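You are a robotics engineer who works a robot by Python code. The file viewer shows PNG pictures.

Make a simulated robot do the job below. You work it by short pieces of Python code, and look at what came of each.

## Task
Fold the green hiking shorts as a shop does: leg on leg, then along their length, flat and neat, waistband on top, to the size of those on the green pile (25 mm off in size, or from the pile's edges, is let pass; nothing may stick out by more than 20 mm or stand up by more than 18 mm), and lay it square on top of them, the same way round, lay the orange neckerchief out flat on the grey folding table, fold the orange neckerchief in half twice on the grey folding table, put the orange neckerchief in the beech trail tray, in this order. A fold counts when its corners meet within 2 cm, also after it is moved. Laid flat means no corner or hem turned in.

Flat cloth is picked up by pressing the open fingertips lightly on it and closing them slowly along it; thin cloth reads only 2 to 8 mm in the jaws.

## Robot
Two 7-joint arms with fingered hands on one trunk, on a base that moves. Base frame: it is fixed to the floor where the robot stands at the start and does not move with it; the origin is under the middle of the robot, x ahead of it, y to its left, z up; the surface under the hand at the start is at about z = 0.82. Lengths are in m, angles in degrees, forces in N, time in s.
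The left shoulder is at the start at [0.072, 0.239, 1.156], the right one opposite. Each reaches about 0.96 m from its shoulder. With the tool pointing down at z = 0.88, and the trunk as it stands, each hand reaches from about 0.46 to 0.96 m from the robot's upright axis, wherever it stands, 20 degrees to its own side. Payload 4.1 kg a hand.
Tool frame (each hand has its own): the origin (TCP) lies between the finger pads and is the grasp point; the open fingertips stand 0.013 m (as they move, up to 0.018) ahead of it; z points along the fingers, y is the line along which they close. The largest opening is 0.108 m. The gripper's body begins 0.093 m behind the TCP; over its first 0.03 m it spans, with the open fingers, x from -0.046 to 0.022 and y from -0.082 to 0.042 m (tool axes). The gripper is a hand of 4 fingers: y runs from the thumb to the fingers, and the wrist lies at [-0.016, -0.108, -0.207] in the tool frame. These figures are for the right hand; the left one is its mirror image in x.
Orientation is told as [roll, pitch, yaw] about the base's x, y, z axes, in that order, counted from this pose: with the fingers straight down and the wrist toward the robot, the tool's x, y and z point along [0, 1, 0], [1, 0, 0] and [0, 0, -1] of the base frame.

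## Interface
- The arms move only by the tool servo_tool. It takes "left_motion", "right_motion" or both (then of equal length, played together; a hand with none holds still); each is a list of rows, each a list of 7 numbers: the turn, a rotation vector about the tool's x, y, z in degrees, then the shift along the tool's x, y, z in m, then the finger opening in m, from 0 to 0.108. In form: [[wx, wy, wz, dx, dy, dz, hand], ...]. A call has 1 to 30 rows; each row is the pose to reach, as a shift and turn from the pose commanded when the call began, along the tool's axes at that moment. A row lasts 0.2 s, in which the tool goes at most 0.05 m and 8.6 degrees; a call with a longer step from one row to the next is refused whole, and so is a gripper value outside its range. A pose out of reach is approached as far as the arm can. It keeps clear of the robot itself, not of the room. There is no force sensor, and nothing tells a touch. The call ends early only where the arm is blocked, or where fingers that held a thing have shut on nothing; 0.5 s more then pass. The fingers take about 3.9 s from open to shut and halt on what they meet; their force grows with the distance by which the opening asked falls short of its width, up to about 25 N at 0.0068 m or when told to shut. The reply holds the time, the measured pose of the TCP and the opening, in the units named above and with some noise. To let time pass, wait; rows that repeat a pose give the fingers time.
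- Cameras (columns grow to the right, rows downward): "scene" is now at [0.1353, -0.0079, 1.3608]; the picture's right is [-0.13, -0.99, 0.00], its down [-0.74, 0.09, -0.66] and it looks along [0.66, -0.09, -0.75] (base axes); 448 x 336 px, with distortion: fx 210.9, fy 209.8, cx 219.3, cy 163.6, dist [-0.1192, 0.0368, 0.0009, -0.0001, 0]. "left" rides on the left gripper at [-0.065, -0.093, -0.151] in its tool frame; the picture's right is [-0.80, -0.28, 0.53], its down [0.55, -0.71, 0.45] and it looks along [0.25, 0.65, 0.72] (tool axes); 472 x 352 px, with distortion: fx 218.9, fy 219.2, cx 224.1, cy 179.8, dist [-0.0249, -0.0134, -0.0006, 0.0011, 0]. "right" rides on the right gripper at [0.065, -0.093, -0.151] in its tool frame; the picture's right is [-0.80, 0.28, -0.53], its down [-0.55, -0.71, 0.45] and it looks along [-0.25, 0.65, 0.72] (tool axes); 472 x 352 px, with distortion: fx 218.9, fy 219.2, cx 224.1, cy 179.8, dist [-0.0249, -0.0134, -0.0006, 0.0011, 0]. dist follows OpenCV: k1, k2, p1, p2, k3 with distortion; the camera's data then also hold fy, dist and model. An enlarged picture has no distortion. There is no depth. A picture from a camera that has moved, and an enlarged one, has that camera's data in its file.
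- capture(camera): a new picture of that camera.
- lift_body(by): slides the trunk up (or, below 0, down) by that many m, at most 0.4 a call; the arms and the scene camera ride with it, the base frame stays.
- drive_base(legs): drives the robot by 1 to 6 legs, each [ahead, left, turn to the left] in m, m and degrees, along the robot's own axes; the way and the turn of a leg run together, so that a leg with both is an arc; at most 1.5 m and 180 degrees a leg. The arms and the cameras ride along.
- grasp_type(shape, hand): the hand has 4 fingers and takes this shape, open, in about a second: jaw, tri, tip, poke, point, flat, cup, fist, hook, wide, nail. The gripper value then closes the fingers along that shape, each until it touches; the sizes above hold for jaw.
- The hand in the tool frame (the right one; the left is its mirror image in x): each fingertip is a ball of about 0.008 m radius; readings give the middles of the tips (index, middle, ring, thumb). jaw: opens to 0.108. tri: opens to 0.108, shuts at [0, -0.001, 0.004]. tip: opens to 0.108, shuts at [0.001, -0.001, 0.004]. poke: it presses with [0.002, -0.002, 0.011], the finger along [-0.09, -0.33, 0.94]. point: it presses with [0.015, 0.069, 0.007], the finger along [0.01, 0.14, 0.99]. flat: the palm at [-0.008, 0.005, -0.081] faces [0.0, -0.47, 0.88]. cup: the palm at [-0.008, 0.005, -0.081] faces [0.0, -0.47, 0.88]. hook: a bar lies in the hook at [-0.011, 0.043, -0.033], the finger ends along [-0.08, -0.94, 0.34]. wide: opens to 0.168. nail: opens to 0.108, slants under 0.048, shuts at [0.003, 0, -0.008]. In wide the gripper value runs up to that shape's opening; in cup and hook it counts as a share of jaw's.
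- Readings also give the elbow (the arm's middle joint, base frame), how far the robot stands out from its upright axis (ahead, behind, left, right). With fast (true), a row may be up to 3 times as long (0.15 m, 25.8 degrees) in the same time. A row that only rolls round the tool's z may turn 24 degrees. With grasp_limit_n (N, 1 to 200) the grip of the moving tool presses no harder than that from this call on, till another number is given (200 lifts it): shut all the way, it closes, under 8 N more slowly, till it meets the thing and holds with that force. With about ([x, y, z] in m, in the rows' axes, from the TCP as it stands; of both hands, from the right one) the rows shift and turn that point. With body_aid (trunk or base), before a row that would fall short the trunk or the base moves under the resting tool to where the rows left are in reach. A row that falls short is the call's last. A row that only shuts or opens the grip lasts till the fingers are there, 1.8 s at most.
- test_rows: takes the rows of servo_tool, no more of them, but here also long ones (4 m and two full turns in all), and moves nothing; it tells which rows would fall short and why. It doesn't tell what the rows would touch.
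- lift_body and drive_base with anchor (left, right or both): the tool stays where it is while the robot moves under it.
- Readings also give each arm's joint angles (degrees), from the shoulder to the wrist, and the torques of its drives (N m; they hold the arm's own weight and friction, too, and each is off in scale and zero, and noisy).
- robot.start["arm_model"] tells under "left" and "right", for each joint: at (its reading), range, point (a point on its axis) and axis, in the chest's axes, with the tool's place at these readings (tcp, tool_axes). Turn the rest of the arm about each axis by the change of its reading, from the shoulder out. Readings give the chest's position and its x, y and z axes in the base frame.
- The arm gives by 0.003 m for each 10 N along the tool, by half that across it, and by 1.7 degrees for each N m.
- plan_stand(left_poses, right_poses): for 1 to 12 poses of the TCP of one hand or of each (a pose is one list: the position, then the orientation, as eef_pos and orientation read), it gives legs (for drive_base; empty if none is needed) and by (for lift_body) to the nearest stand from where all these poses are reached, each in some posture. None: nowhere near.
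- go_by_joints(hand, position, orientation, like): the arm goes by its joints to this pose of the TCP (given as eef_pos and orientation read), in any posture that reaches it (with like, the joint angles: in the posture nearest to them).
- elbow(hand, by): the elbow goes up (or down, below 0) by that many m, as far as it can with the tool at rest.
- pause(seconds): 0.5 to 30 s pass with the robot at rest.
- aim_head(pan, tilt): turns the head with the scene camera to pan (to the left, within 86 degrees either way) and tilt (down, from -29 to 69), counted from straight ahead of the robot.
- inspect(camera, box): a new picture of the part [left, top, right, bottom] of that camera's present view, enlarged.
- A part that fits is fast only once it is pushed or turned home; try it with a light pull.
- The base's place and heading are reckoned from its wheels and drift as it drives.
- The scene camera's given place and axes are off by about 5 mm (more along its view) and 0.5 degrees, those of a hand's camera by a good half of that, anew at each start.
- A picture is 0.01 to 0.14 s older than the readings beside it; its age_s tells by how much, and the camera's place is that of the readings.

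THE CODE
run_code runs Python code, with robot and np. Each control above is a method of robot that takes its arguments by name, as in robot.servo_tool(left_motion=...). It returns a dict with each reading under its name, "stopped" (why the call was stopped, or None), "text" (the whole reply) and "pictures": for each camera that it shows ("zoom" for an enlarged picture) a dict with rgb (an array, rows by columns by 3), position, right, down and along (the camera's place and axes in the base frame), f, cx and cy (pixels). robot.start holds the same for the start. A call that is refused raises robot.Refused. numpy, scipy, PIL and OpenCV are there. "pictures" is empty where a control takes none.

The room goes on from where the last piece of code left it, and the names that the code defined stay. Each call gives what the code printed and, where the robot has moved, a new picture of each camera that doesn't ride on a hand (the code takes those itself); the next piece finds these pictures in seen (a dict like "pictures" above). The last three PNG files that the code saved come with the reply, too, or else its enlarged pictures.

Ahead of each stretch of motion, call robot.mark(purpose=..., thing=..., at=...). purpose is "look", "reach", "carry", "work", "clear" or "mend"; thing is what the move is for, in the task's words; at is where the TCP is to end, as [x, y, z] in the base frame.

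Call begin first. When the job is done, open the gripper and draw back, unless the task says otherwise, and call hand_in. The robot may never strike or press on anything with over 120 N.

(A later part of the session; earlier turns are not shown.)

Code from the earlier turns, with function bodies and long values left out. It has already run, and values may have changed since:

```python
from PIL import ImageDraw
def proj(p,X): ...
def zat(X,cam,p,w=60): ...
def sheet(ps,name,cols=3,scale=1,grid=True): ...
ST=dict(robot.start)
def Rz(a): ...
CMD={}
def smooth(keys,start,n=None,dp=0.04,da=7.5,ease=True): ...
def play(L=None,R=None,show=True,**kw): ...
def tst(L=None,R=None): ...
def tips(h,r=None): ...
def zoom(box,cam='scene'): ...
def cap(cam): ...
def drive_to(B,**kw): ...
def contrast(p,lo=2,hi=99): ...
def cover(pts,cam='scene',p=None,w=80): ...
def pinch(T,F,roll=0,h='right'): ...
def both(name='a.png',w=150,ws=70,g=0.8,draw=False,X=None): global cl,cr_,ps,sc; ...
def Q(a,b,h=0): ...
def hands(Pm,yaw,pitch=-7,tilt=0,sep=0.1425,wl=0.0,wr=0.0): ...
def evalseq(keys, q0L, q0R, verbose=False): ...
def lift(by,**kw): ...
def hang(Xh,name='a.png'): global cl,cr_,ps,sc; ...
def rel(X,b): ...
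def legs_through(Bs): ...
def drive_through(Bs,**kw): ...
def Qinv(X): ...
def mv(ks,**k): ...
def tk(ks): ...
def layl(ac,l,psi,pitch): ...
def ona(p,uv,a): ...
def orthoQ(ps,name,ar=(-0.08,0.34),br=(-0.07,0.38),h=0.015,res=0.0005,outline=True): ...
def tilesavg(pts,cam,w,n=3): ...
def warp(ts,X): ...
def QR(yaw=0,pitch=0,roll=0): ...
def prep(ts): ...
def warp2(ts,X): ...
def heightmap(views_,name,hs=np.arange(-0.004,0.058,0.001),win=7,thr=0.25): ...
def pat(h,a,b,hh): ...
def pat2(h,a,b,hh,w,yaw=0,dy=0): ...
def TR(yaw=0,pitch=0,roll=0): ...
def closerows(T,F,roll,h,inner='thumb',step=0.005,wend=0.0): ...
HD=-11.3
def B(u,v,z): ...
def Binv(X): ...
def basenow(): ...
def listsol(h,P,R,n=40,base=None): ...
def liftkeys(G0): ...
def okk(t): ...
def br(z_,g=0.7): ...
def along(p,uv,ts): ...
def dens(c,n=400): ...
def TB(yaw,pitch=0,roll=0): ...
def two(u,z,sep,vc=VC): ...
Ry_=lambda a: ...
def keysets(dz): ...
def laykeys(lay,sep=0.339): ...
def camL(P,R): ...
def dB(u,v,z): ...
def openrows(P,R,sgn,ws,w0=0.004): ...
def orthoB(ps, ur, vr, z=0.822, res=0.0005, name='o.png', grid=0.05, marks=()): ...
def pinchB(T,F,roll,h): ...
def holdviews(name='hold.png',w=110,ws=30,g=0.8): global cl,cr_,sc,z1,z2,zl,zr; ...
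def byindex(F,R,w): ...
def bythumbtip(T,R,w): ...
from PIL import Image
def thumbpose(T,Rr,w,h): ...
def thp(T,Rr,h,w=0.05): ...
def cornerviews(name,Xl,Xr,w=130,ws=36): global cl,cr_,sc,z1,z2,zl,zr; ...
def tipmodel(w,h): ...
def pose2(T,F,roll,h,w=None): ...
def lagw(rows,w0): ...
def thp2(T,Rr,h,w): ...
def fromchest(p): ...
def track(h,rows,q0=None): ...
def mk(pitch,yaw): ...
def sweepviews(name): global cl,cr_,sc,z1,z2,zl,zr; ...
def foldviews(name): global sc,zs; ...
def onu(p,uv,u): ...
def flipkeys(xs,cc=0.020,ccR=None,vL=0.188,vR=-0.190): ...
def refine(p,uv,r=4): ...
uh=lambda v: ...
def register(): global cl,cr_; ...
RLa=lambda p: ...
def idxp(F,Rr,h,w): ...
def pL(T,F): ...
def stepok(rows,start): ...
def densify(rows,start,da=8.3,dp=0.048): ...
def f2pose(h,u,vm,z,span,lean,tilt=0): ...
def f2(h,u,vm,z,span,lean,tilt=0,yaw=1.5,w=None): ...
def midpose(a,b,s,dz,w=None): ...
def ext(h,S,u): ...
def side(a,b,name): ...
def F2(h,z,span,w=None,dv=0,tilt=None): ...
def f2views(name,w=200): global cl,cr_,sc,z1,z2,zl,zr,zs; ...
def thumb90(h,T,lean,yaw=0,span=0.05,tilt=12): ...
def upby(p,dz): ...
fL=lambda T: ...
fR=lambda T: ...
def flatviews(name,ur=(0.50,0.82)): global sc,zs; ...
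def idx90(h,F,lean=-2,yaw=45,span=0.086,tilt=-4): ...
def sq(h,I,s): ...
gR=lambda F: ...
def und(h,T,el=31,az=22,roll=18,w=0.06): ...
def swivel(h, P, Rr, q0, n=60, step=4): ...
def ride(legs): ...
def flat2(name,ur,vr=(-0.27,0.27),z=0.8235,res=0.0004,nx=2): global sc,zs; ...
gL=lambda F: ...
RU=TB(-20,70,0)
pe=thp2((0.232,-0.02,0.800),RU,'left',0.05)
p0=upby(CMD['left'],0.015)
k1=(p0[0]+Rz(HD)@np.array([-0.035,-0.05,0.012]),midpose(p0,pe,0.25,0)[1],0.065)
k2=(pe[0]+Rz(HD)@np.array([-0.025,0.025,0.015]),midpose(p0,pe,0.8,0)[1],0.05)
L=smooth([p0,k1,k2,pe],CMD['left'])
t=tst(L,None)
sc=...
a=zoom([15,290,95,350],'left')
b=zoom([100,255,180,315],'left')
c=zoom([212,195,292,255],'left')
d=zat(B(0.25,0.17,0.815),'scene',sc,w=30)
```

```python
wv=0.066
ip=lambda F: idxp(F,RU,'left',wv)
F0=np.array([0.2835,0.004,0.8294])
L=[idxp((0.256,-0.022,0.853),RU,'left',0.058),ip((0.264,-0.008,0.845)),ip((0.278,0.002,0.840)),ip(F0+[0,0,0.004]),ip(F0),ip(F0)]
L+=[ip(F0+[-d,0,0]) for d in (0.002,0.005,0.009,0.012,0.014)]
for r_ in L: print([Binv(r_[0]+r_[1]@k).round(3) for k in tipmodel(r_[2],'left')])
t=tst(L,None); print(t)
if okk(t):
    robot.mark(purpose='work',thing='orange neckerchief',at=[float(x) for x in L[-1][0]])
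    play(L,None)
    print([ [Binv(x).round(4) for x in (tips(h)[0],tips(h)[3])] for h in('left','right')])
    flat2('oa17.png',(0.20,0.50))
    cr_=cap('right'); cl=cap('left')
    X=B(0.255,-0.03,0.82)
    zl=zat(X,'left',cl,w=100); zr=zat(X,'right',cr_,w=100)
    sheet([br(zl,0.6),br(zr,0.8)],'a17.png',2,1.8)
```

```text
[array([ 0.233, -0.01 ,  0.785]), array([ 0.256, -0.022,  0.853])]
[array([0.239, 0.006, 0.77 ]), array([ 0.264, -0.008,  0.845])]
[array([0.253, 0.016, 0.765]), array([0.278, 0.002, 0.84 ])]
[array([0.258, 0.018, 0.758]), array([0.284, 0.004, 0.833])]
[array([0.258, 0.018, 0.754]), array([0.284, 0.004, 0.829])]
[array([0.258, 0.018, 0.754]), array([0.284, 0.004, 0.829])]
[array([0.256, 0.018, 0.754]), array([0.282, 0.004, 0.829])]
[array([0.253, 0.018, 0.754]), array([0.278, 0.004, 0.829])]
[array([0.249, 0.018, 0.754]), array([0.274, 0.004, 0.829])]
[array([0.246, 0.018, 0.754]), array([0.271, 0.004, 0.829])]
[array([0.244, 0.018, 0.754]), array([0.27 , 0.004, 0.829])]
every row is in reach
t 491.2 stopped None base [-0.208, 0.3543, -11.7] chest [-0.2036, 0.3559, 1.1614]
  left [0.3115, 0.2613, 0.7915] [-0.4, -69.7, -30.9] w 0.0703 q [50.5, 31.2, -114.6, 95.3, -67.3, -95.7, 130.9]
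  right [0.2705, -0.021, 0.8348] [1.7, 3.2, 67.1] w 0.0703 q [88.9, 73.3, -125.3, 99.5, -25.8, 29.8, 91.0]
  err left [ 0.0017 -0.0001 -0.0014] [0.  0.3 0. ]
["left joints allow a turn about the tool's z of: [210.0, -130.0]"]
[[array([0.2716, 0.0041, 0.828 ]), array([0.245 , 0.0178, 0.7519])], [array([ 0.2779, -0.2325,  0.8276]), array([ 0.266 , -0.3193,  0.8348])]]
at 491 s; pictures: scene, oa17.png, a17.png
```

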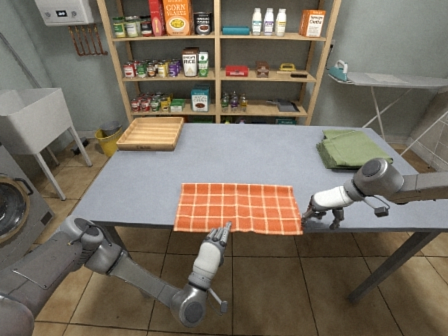

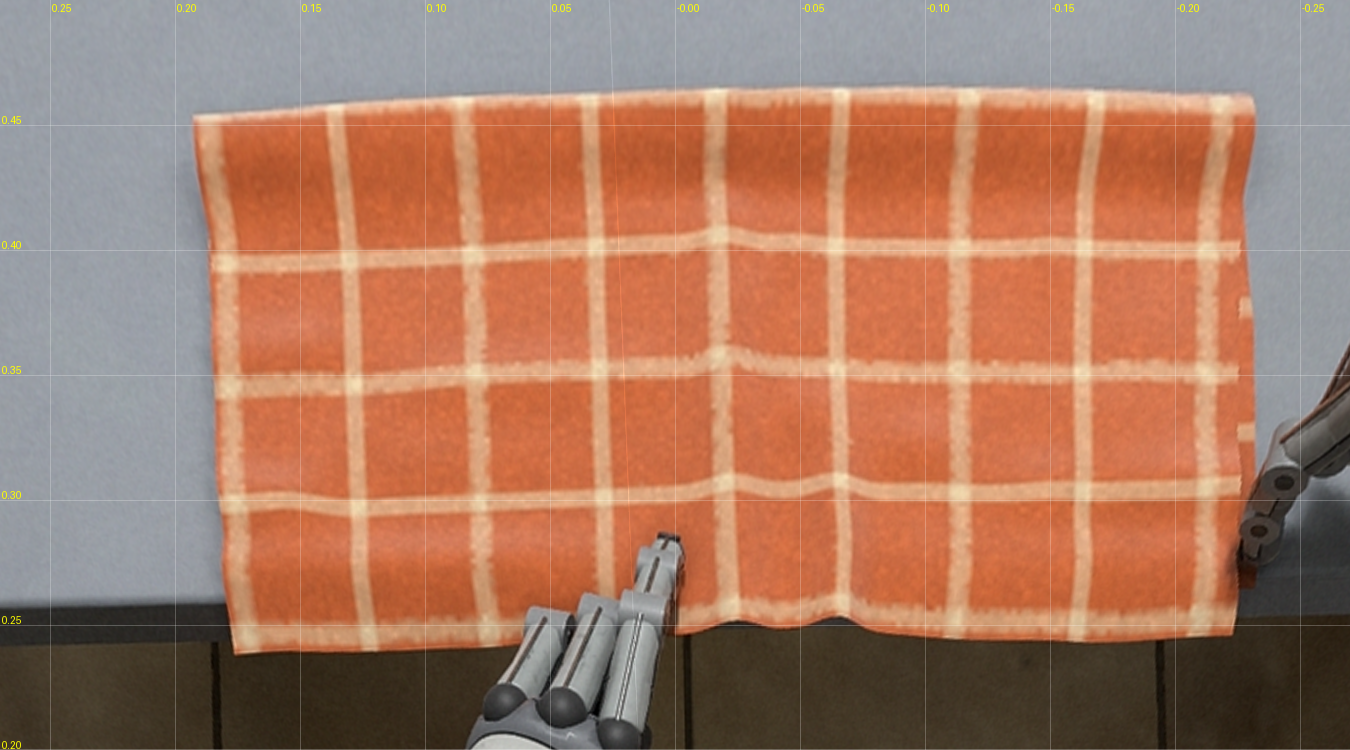

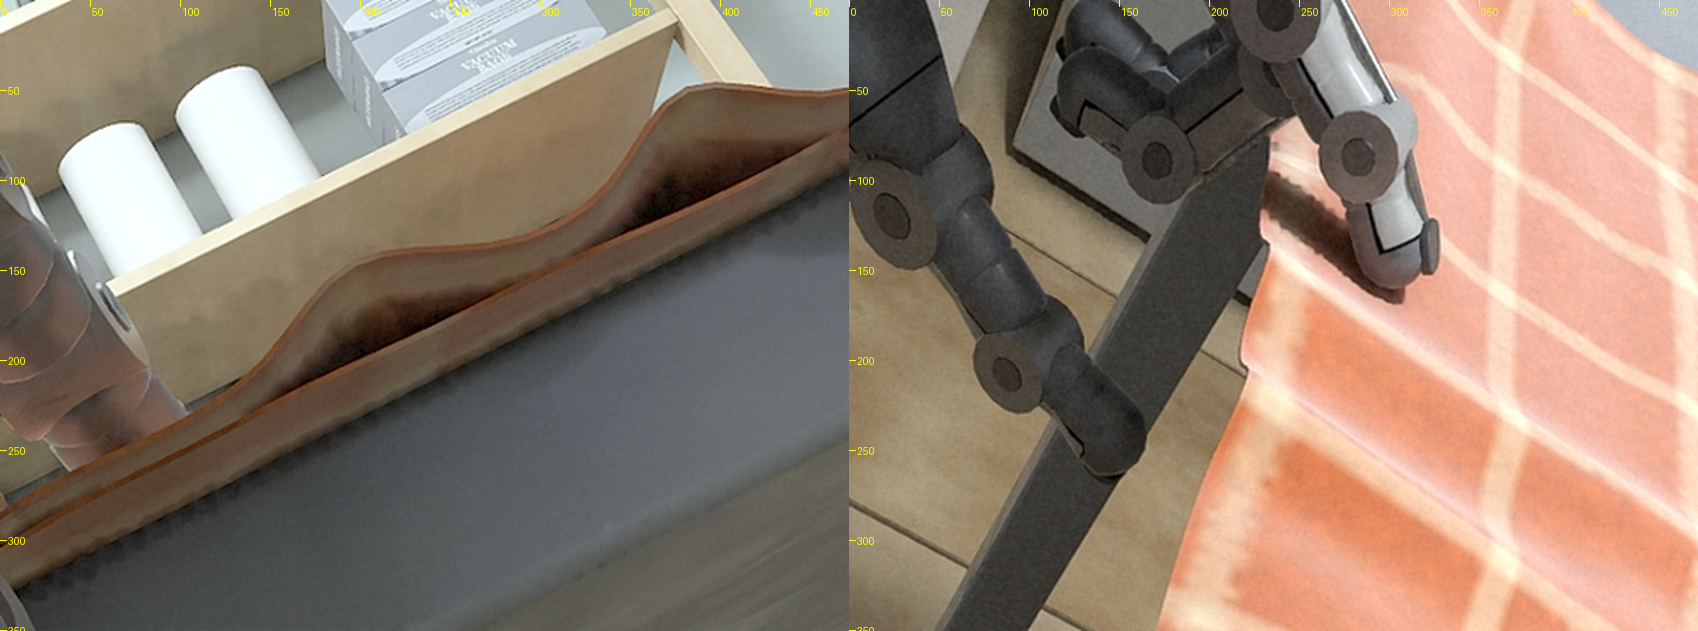

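```python
F0=np.array([0.2835,0.004,0.8268])
L=[ip((0.271,0.004,0.835)),ip((0.280,0.004,0.836)),ip(F0+[0,0,0.005]),ip(F0+[0,0,0.001]),ip(F0),ip(F0)]
L+=[ip(F0+[-d,0,0]) for d in (0.002,0.005,0.008,0.011,0.0135)]
t=tst(L,None); print(t)
if okk(t):
    play(L,None)
    print([ [Binv(x).round(4) for x in (tips(h)[0],tips(h)[3])] for h in('left','right')])
    flat2('oa18.png',(0.20,0.50))
    cr_=cap('right'); cl=cap('left')
    X=B(0.25,-0.03,0.82)
    zl=zat(X,'left',cl,w=100); zr=zat(X,'right',cr_,w=100)
    sheet([br(zl,0.6),br(zr,0.8)],'a18.png',2,1.8)
```

```text
every row is in reach
t 493.9 stopped None base [-0.208, 0.3543, -11.7] chest [-0.2038, 0.3559, 1.1611]
  left [0.3118, 0.2614, 0.7896] [-0.4, -69.8, -30.9] w 0.0709 q [50.4, 31.1, -114.6, 94.9, -67.4, -95.7, 131.2]
  right [0.2702, -0.0209, 0.8347] [1.7, 3.2, 67.1] w 0.0703 q [88.9, 73.3, -125.4, 99.5, -25.8, 29.8, 91.1]
  err left [ 0.0015  0.0001 -0.0007] [-0.   0.2  0. ]
["left joints allow a turn about the tool's z of: [210.0, -130.0]"]
[[array([0.2726, 0.0049, 0.8273]), array([0.2453, 0.0179, 0.75  ])], [array([ 0.2792, -0.2314,  0.8287]), array([ 0.2657, -0.3192,  0.8347])]]
at 494 s; pictures: scene, oa18.png, a18.png
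```

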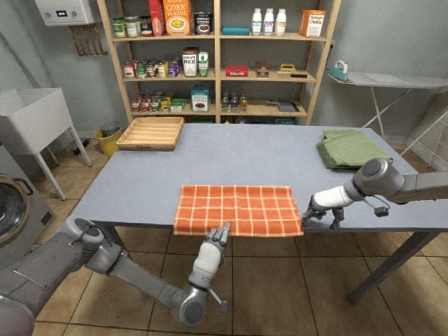

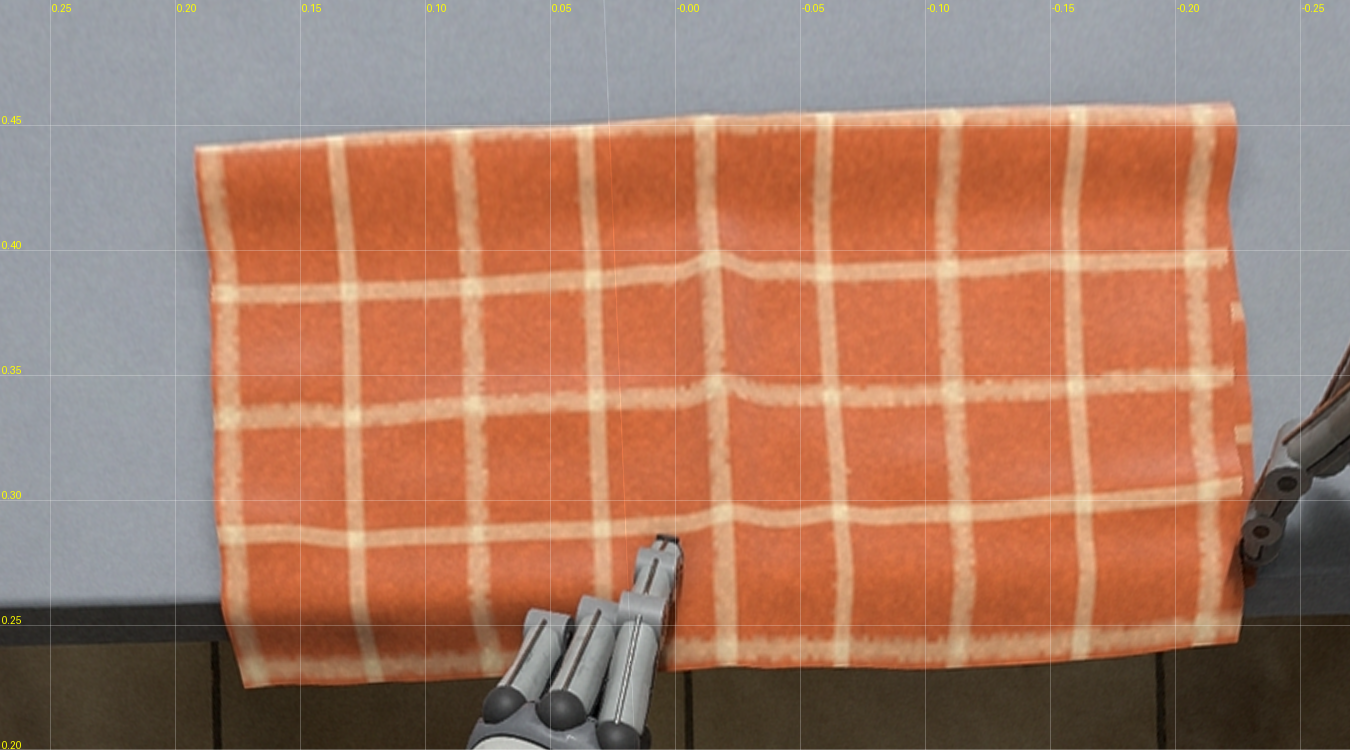

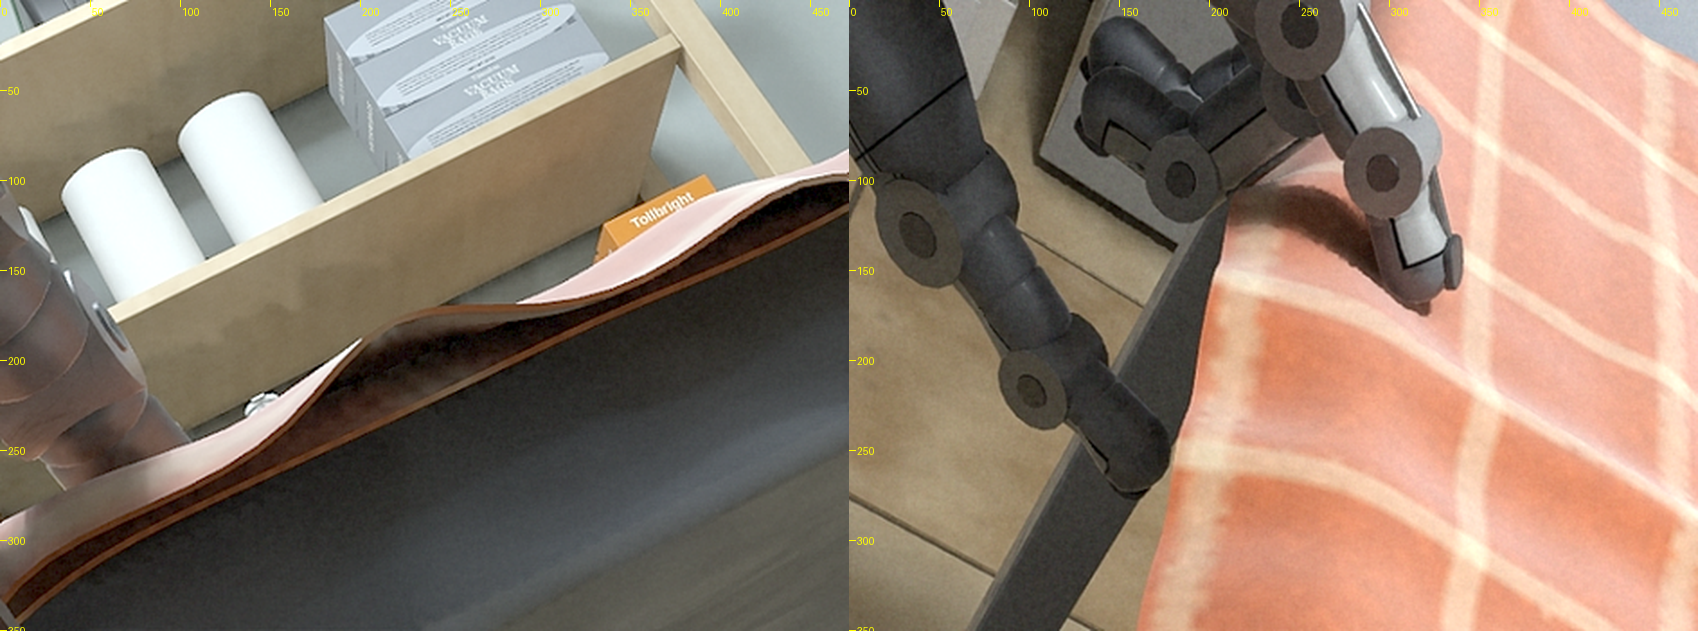

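```python
tp=lambda T,w: thp2(T,RU,'left',w)
L=[ip((0.270,0.004,0.836))]
L+=smooth([tp((0.246,-0.004,0.775),0.06),tp((0.2505,-0.026,0.792),0.044),tp((0.2515,-0.027,0.8165),0.022)],L[0],n=9)
L+=[L[-1]]*2
for r_ in L: print([Binv(r_[0]+r_[1]@k).round(3) for k in tipmodel(r_[2],'left')],round(r_[2],3))
t=tst(L,None); print(t)
if okk(t):
    robot.mark(purpose='reach',thing='orange neckerchief',at=[float(x) for x in L[-1][0]])
    play(L,None)
    print([ [Binv(x).round(4) for x in (tips(h)[0],tips(h)[3])] for h in('left','right')])
    flat2('oa19.png',(0.20,0.50))
    cr_=cap('right'); cl=cap('left')
    X=B(0.25,-0.027,0.825)
    zl=zat(X,'left',cl,w=100); zr=zat(X,'right',cr_,w=70); z1=zat(X,'scene',sc,w=30)
    sheet([br(zl,0.6),br(zr,0.8),br(z1,0.8)],'a19.png',2,1.8)
```

```text
[array([0.245, 0.018, 0.761]), array([0.27 , 0.004, 0.836])] 0.066
[array([0.245, 0.01 , 0.766]), array([ 0.27 , -0.003,  0.839])] 0.064
[array([0.245, 0.002, 0.771]), array([ 0.269, -0.011,  0.843])] 0.062
[array([ 0.247, -0.008,  0.778]), array([ 0.269, -0.02 ,  0.845])] 0.058
[array([ 0.249, -0.02 ,  0.785]), array([ 0.27 , -0.031,  0.846])] 0.051
[array([ 0.251, -0.026,  0.793]), array([ 0.269, -0.036,  0.847])] 0.043
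[array([ 0.251, -0.027,  0.8  ]), array([ 0.267, -0.035,  0.848])] 0.036
[array([ 0.251, -0.028,  0.807]), array([ 0.266, -0.035,  0.849])] 0.03
[array([ 0.251, -0.027,  0.812]), array([ 0.265, -0.034,  0.85 ])] 0.026
[array([ 0.252, -0.027,  0.816]), array([ 0.264, -0.032,  0.85 ])] 0.022
[array([ 0.252, -0.027,  0.816]), array([ 0.264, -0.032,  0.85 ])] 0.022
[array([ 0.252, -0.027,  0.816]), array([ 0.264, -0.032,  0.85 ])] 0.022
every row is in reach
t 497.3 stopped None base [-0.208, 0.3543, -11.7] chest [-0.2038, 0.3558, 1.1611]
  left [0.3053, 0.2226, 0.834] [-0.4, -69.8, -30.9] w 0.0211 q [53.6, 28.5, -112.0, 100.1, -63.7, -95.8, 124.2]
  right [0.2702, -0.0207, 0.8353] [1.6, 3.1, 67.1] w 0.0723 q [89.0, 73.3, -125.4, 99.5, -25.8, 29.8, 91.1]
  err left [ 0.0018 -0.0004 -0.0007] [-0.   0.2  0. ]
["left joints allow a turn about the tool's z of: [180.0, -130.0]"]
[[array([ 0.266 , -0.032 ,  0.8482]), array([ 0.2537, -0.027 ,  0.8161])], [array([ 0.2781, -0.2326,  0.8289]), array([ 0.2657, -0.319 ,  0.8353])]]
at 498 s; pictures: scene, oa19.png, a19.png
```

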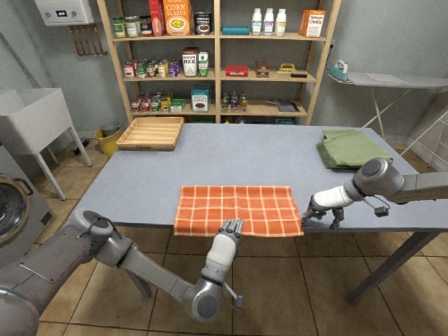

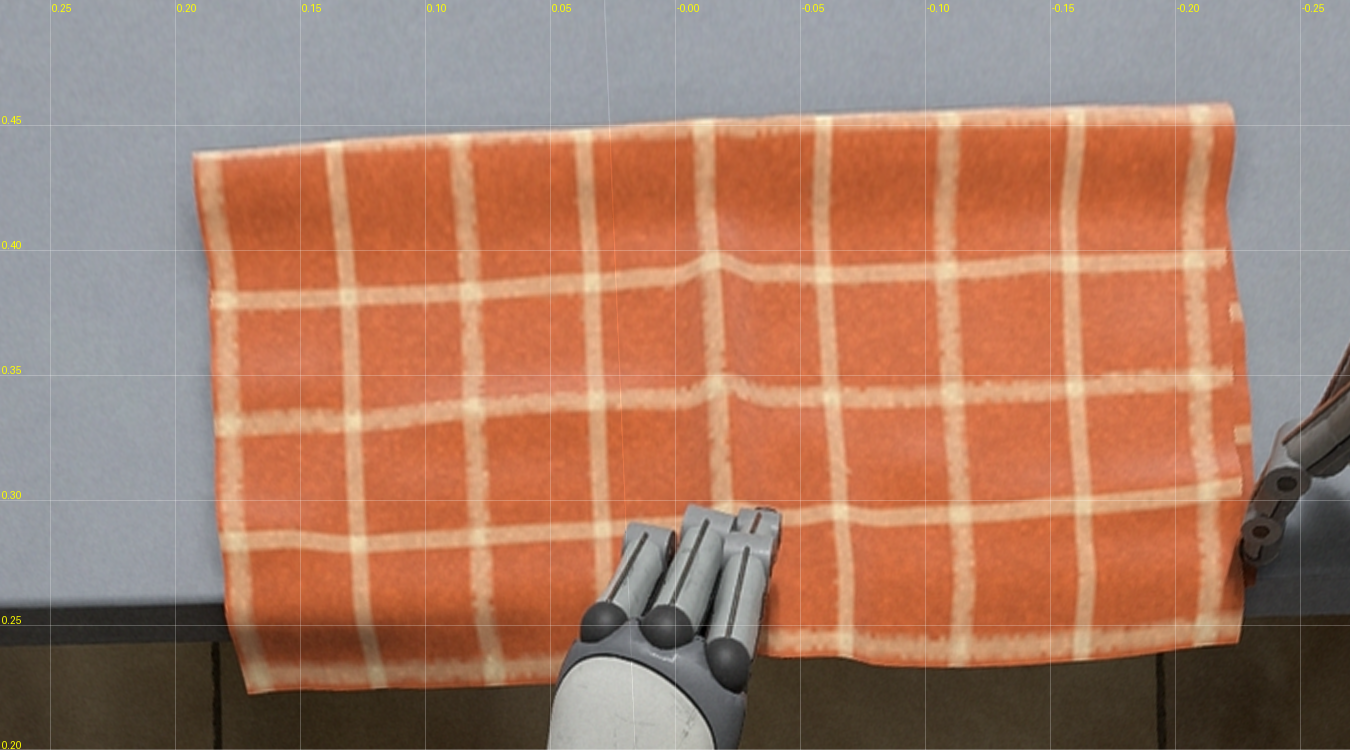

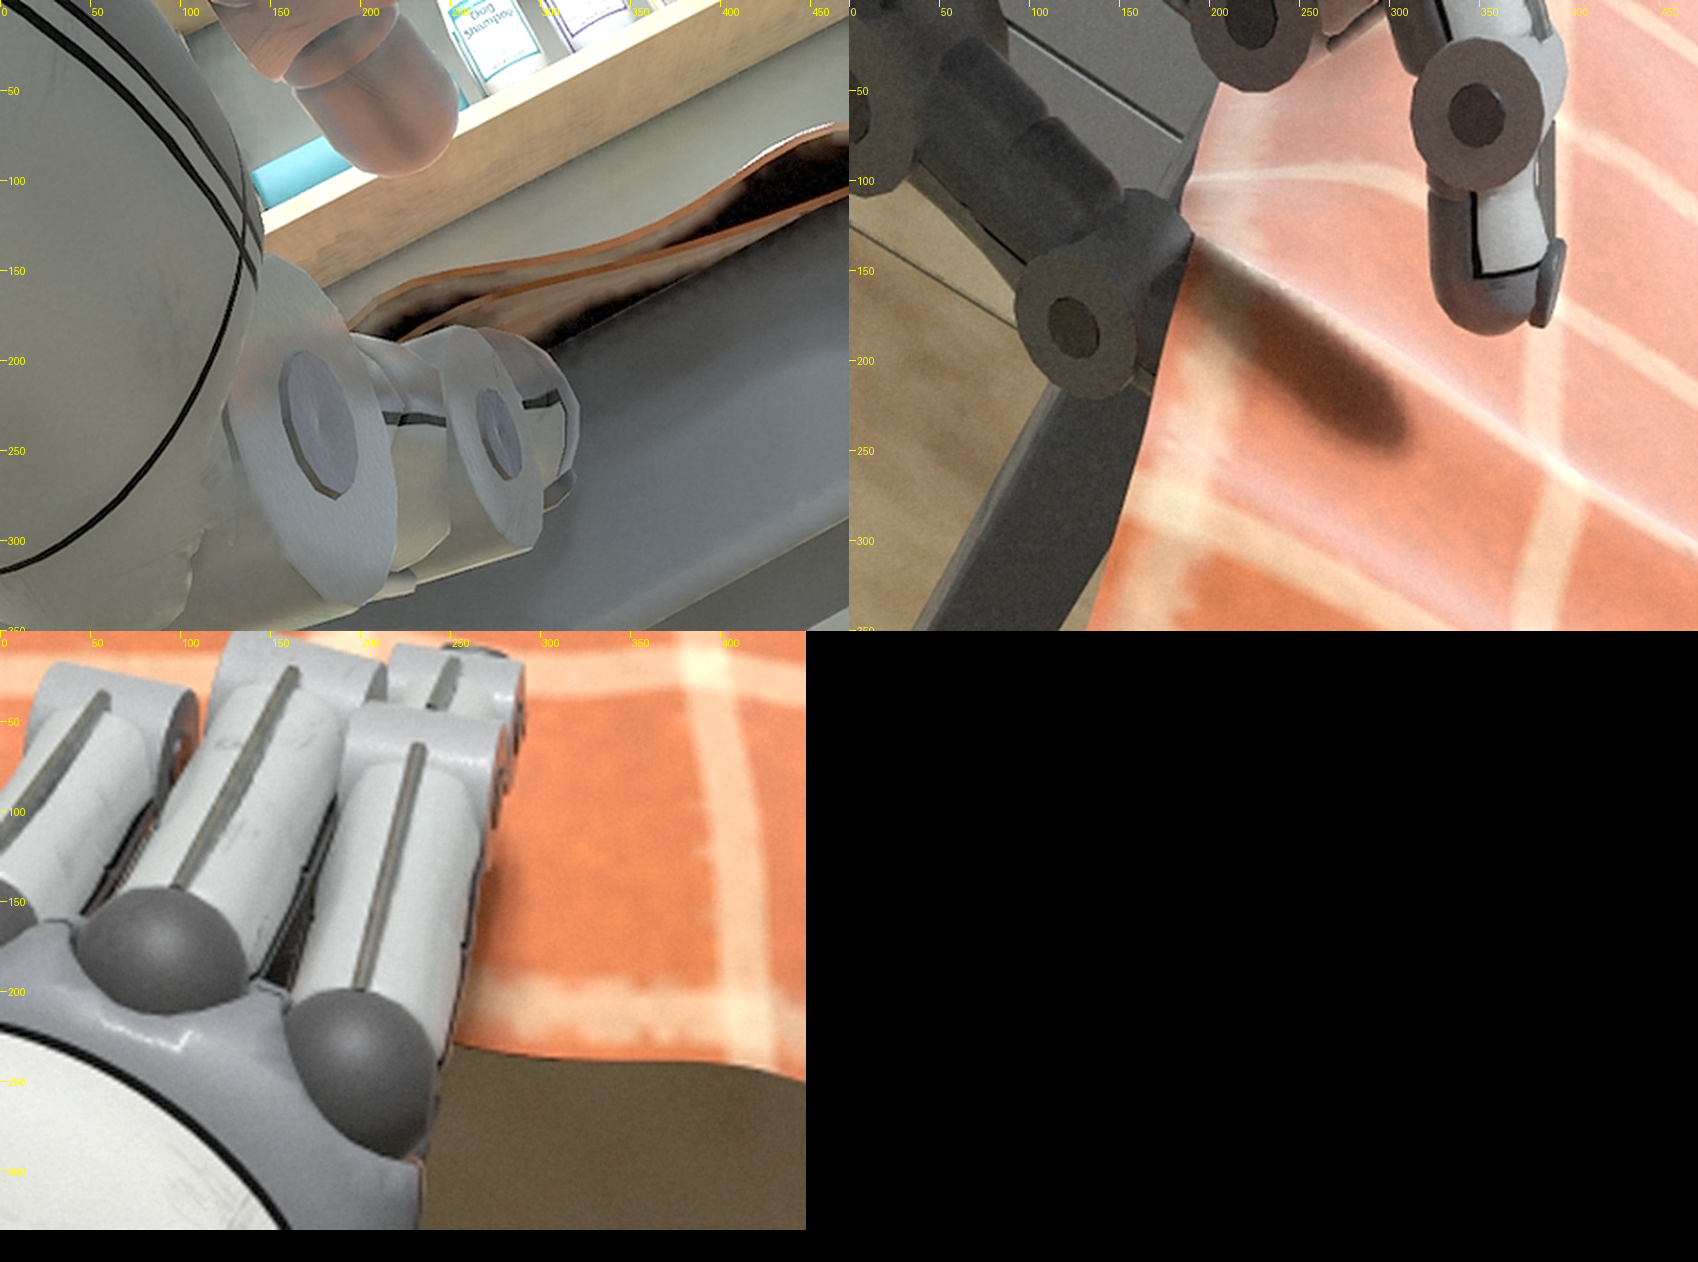

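```python
T0=(0.2515,-0.0265,0.8175)
L=lagw([tp(T0,0.016),tp(T0,0.010),tp(T0,0.004)],0.016)
L=[tp(T0,0.016),tp(T0,0.010),(tp(T0,0.005)[0],RU,0.0),(tp(T0,0.003)[0],RU,0.0),(tp(T0,0.003)[0],RU,0.0),(tp(T0,0.003)[0],RU,0.0)]
t=tst(L,None); print(t)
if okk(t):
    play(L,None,grasp_limit_n=15)
    print([ [Binv(x).round(4) for x in (tips(h)[0],tips(h)[3])] for h in('left','right')])
    flat2('oa20.png',(0.20,0.50))
    cr_=cap('right'); cl=cap('left')
    X=B(0.255,-0.027,0.825)
    zl=zat(X,'left',cl,w=100); zr=zat(X,'right',cr_,w=70)
    sheet([br(zl,0.6),br(zr,0.8)],'a20.png',2,1.8)
```

```text
every row is in reach
t 499.2 stopped None base [-0.208, 0.3543, -11.7] chest [-0.2038, 0.3558, 1.1611]
  left [0.3031, 0.2256, 0.8254] [-0.4, -69.8, -30.9] w 0.0 q [52.7, 28.4, -112.3, 99.1, -64.5, -95.8, 124.9]
  right [0.2702, -0.0207, 0.8353] [1.6, 3.1, 67.1] w 0.0723 q [89.0, 73.4, -125.4, 99.5, -25.8, 29.8, 91.1]
  err left [ 0.0014 -0.0009 -0.0013] [-0.   0.2  0. ]
["left joints allow a turn about the tool's z of: [180.0, -130.0]"]
[[array([ 0.2608, -0.0304,  0.8313]), array([ 0.2558, -0.0291,  0.8181])], [array([ 0.2781, -0.2326,  0.8289]), array([ 0.2657, -0.319 ,  0.8353])]]
at 500 s; pictures: scene, oa20.png, a20.png
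```

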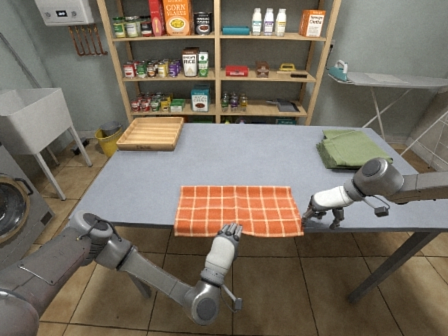

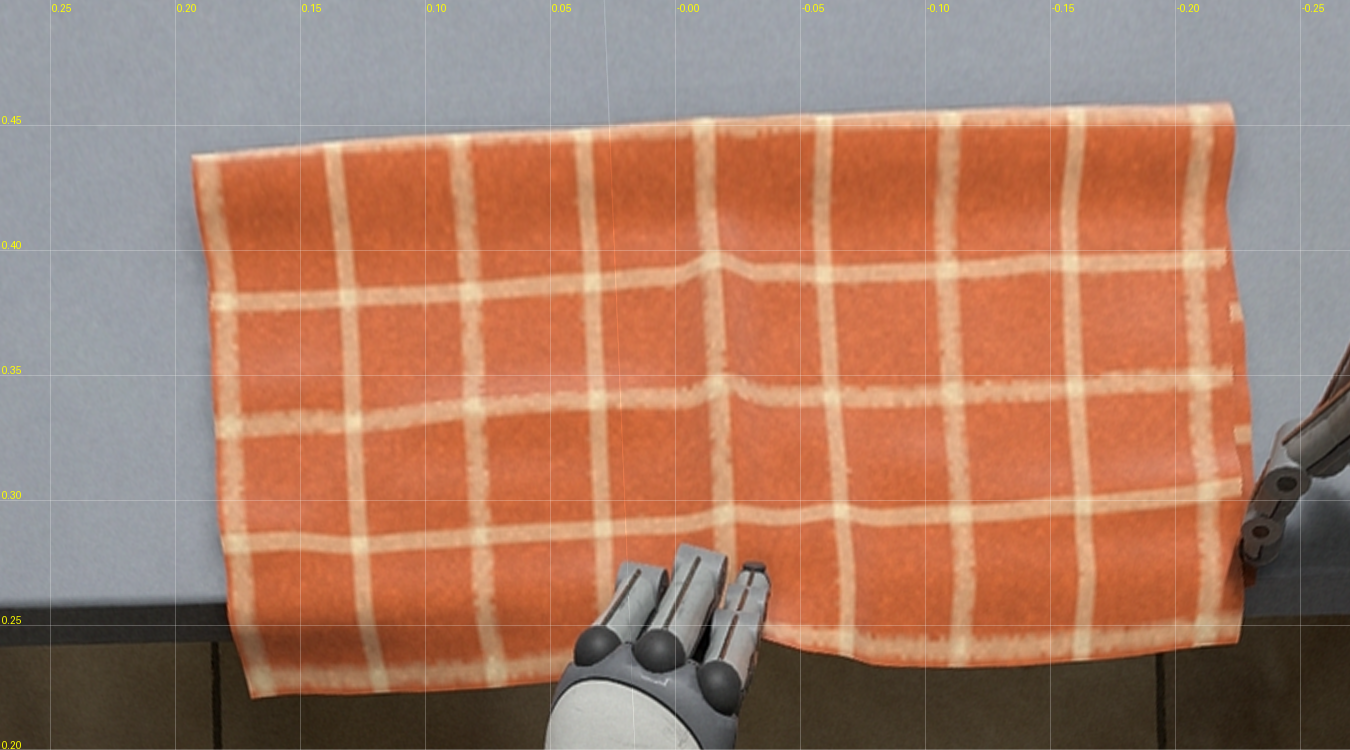

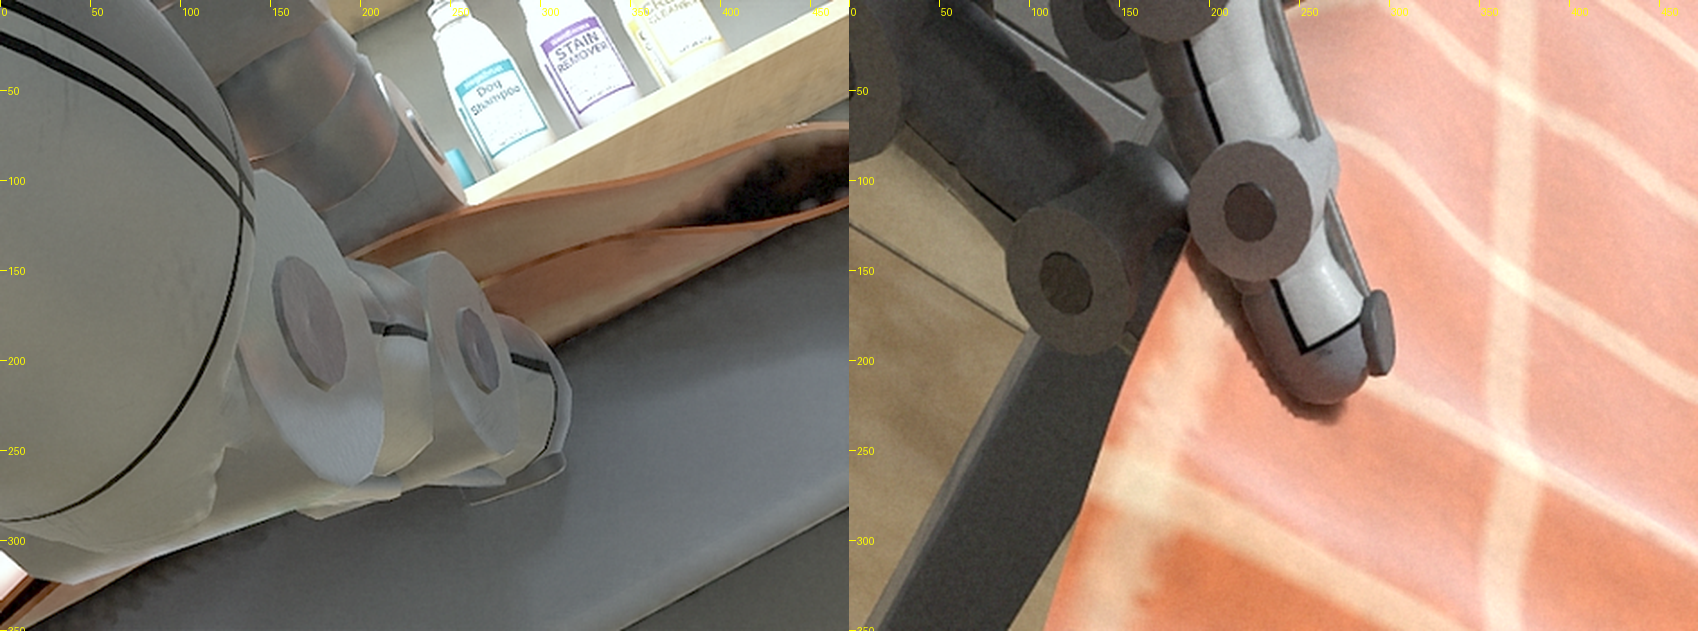

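```python
FU,FV=0.4275,-0.0155
fr=lambda z,span,w=None,dv=0: f2('right',FU,FV+dv,z,span,0,0,4,w)
p1=fr(0.850,0.066)
p0=upby(CMD['right'],0.015)
R=smooth([p0,midpose(p0,p1,0.5,0.022),p1],CMD['right'])
tr=track('right',R); print(len(R),tr[-1][0].round(0),Binv(tr[-1][2]).round(2),min(x[1] for x in tr))
t=tst(None,R); print(t)
if okk(t):
    robot.mark(purpose='reach',thing='orange neckerchief',at=[float(x) for x in fr(0.83,0.066)[0]])
    play(None,R)
    print([ [Binv(x).round(4) for x in (tips(h)[0],tips(h)[3])] for h in('left','right')])
    flat2('oa21.png',(0.20,0.50))
    cr_=cap('right'); cl=cap('left')
    X=B(FU,FV,0.83)
    zl=zat(X,'left',cl,w=100); zr=zat(X,'right',cr_,w=150); z1=zat(X,'scene',sc,w=40)
    out=[]
    for p in (zr,z1):
        q=br(p,0.8); im=Image.fromarray(q['rgb']); d=ImageDraw.Draw(im)
        for F in (tips('right')[0],tips('right')[3],(tips('right')[0]+tips('right')[3])/2):
            for z,col in ((0.835,(0,255,0)),(0.823,(0,255,255))):
                uv=proj(p,np.r_[F[:2],z]); d.ellipse([uv[0]-2,uv[1]-2,uv[0]+2,uv[1]+2],fill=col)
        q=dict(q); q['rgb']=np.array(im); out.append(q)
    sheet(out,'a21.png',2,1.8)
```

```text
12 [  90.   33. -117.   59.  -13.   45.   91.] [ 0.19 -0.31  1.19] 0.9667058990202725
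every row is in reach
t 502.8 stopped None base [-0.208, 0.3543, -11.7] chest [-0.2022, 0.357, 1.1611]
  left [0.3032, 0.2267, 0.8258] [-0.6, -69.8, -30.7] w 0.0 q [52.7, 28.5, -112.3, 99.3, -64.6, -96.0, 124.7]
  right [0.4737, 0.2025, 0.8523] [0.3, -0.7, 79.7] w 0.0518 q [89.7, 33.5, -116.0, 60.6, -14.3, 44.4, 91.9]
  err right [-0.0006  0.     -0.0012] [-0.1  0.3 -0.2]
["right joints allow a turn about the tool's z of: [200.0, -40.0]"]
[[array([ 0.2588, -0.0282,  0.8302]), array([ 0.2556, -0.0261,  0.8164])], [array([0.4245, 0.0174, 0.8489]), array([ 0.4294, -0.0504,  0.849 ])]]
at 503 s; pictures: scene, oa21.png, a21.png
```

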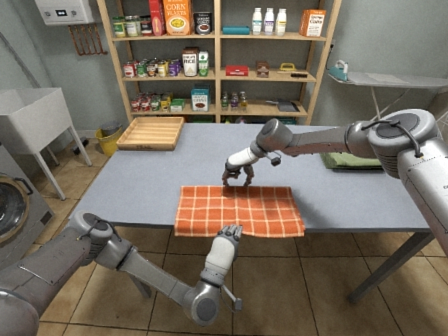

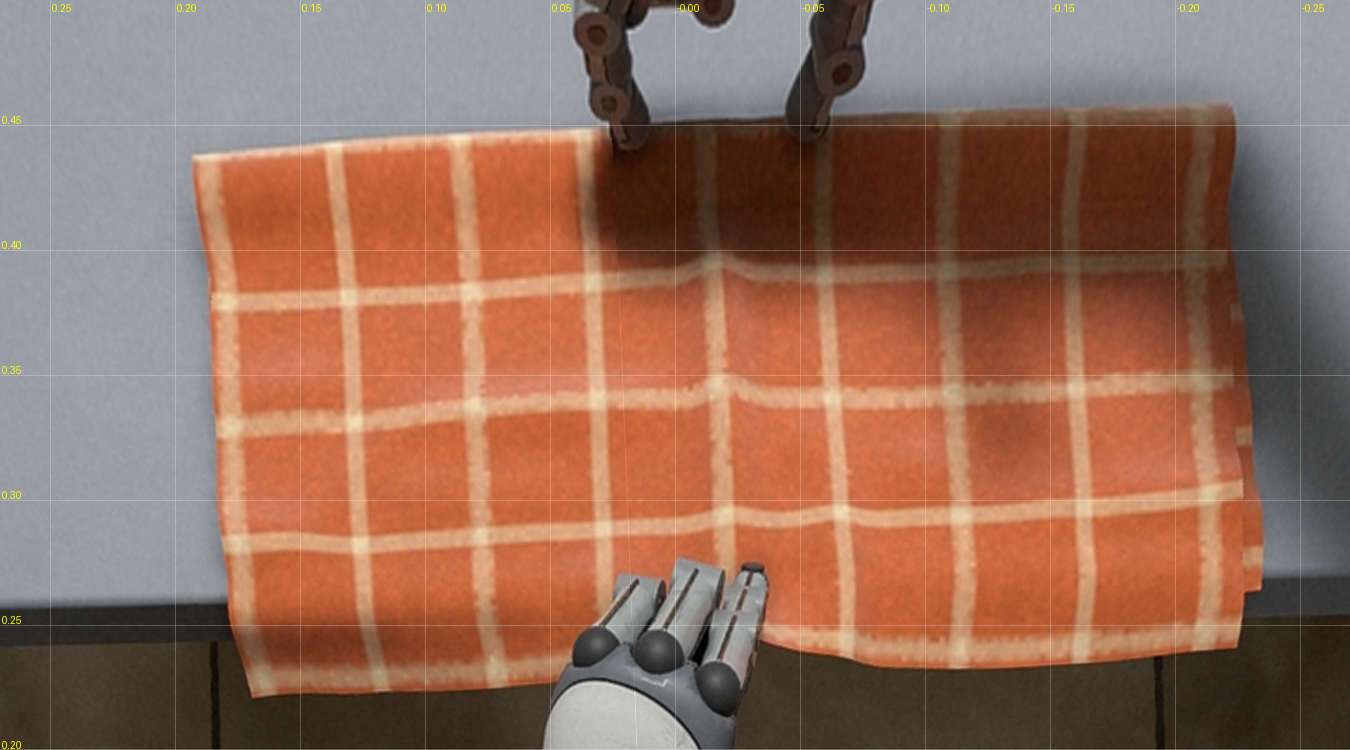

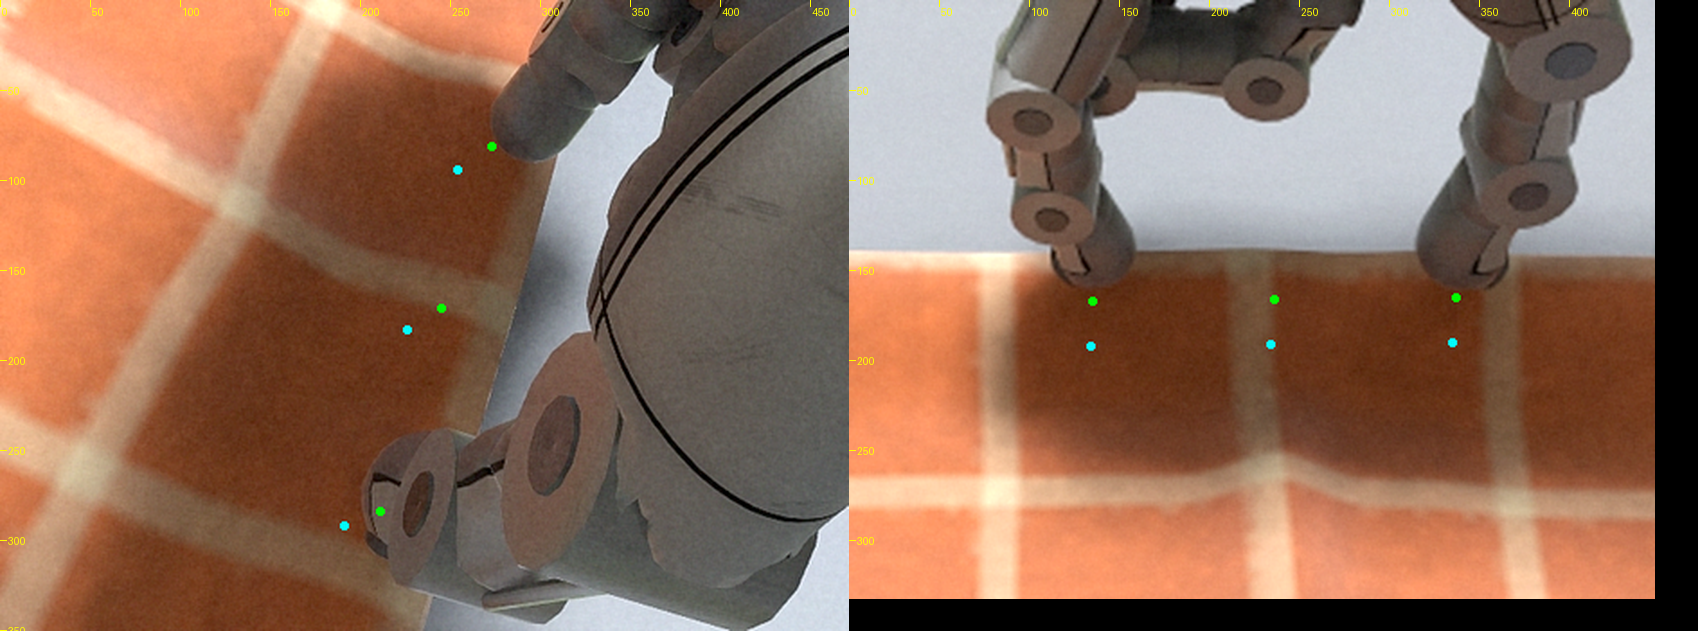

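```python
FV=-0.0168
pp=fr(0.8300,0.066)
R=[fr(0.841,0.066),fr(0.834,0.066),pp,pp,(pp[0],pp[1],0.0),(pp[0],pp[1],0.0)]
t=tst(None,R); print(t)
if okk(t):
    play(None,R,grasp_limit_n=15)
    print([ [Binv(x).round(4) for x in (tips(h)[0],tips(h)[3])] for h in('left','right')])
    flat2('oa22.png',(0.20,0.50))
    cr_=cap('right'); cl=cap('left')
    X=B(FU,FV,0.83)
    zl=zat(X,'left',cl,w=100); zr=zat(X,'right',cr_,w=130); z1=zat(X,'scene',sc,w=40)
    sheet([br(zr,0.7),br(z1,0.7)],'a22.png',2,1.8)
```

```text
every row is in reach
t 507.4 stopped None base [-0.208, 0.3543, -11.7] chest [-0.2029, 0.3567, 1.1611]
  left [0.303, 0.2265, 0.8258] [-0.5, -69.8, -30.8] w 0.0 q [52.7, 28.5, -112.3, 99.3, -64.6, -95.9, 124.7]
  right [0.4742, 0.2003, 0.8345] [0.1, -0.7, 79.6] w 0.0 q [87.9, 32.6, -115.9, 59.1, -14.3, 44.0, 90.7]
  err right [ 0.0002 -0.0009  0.001 ] [-0.2  0.1 -0.3]
["right joints allow a turn about the tool's z of: [200.0, -40.0]"]
[[array([ 0.2587, -0.0284,  0.8302]), array([ 0.2554, -0.0263,  0.8164])], [array([ 0.4244, -0.0147,  0.8307]), array([ 0.426 , -0.0299,  0.8307])]]
at 507 s; pictures: scene, oa22.png, a22.png
```

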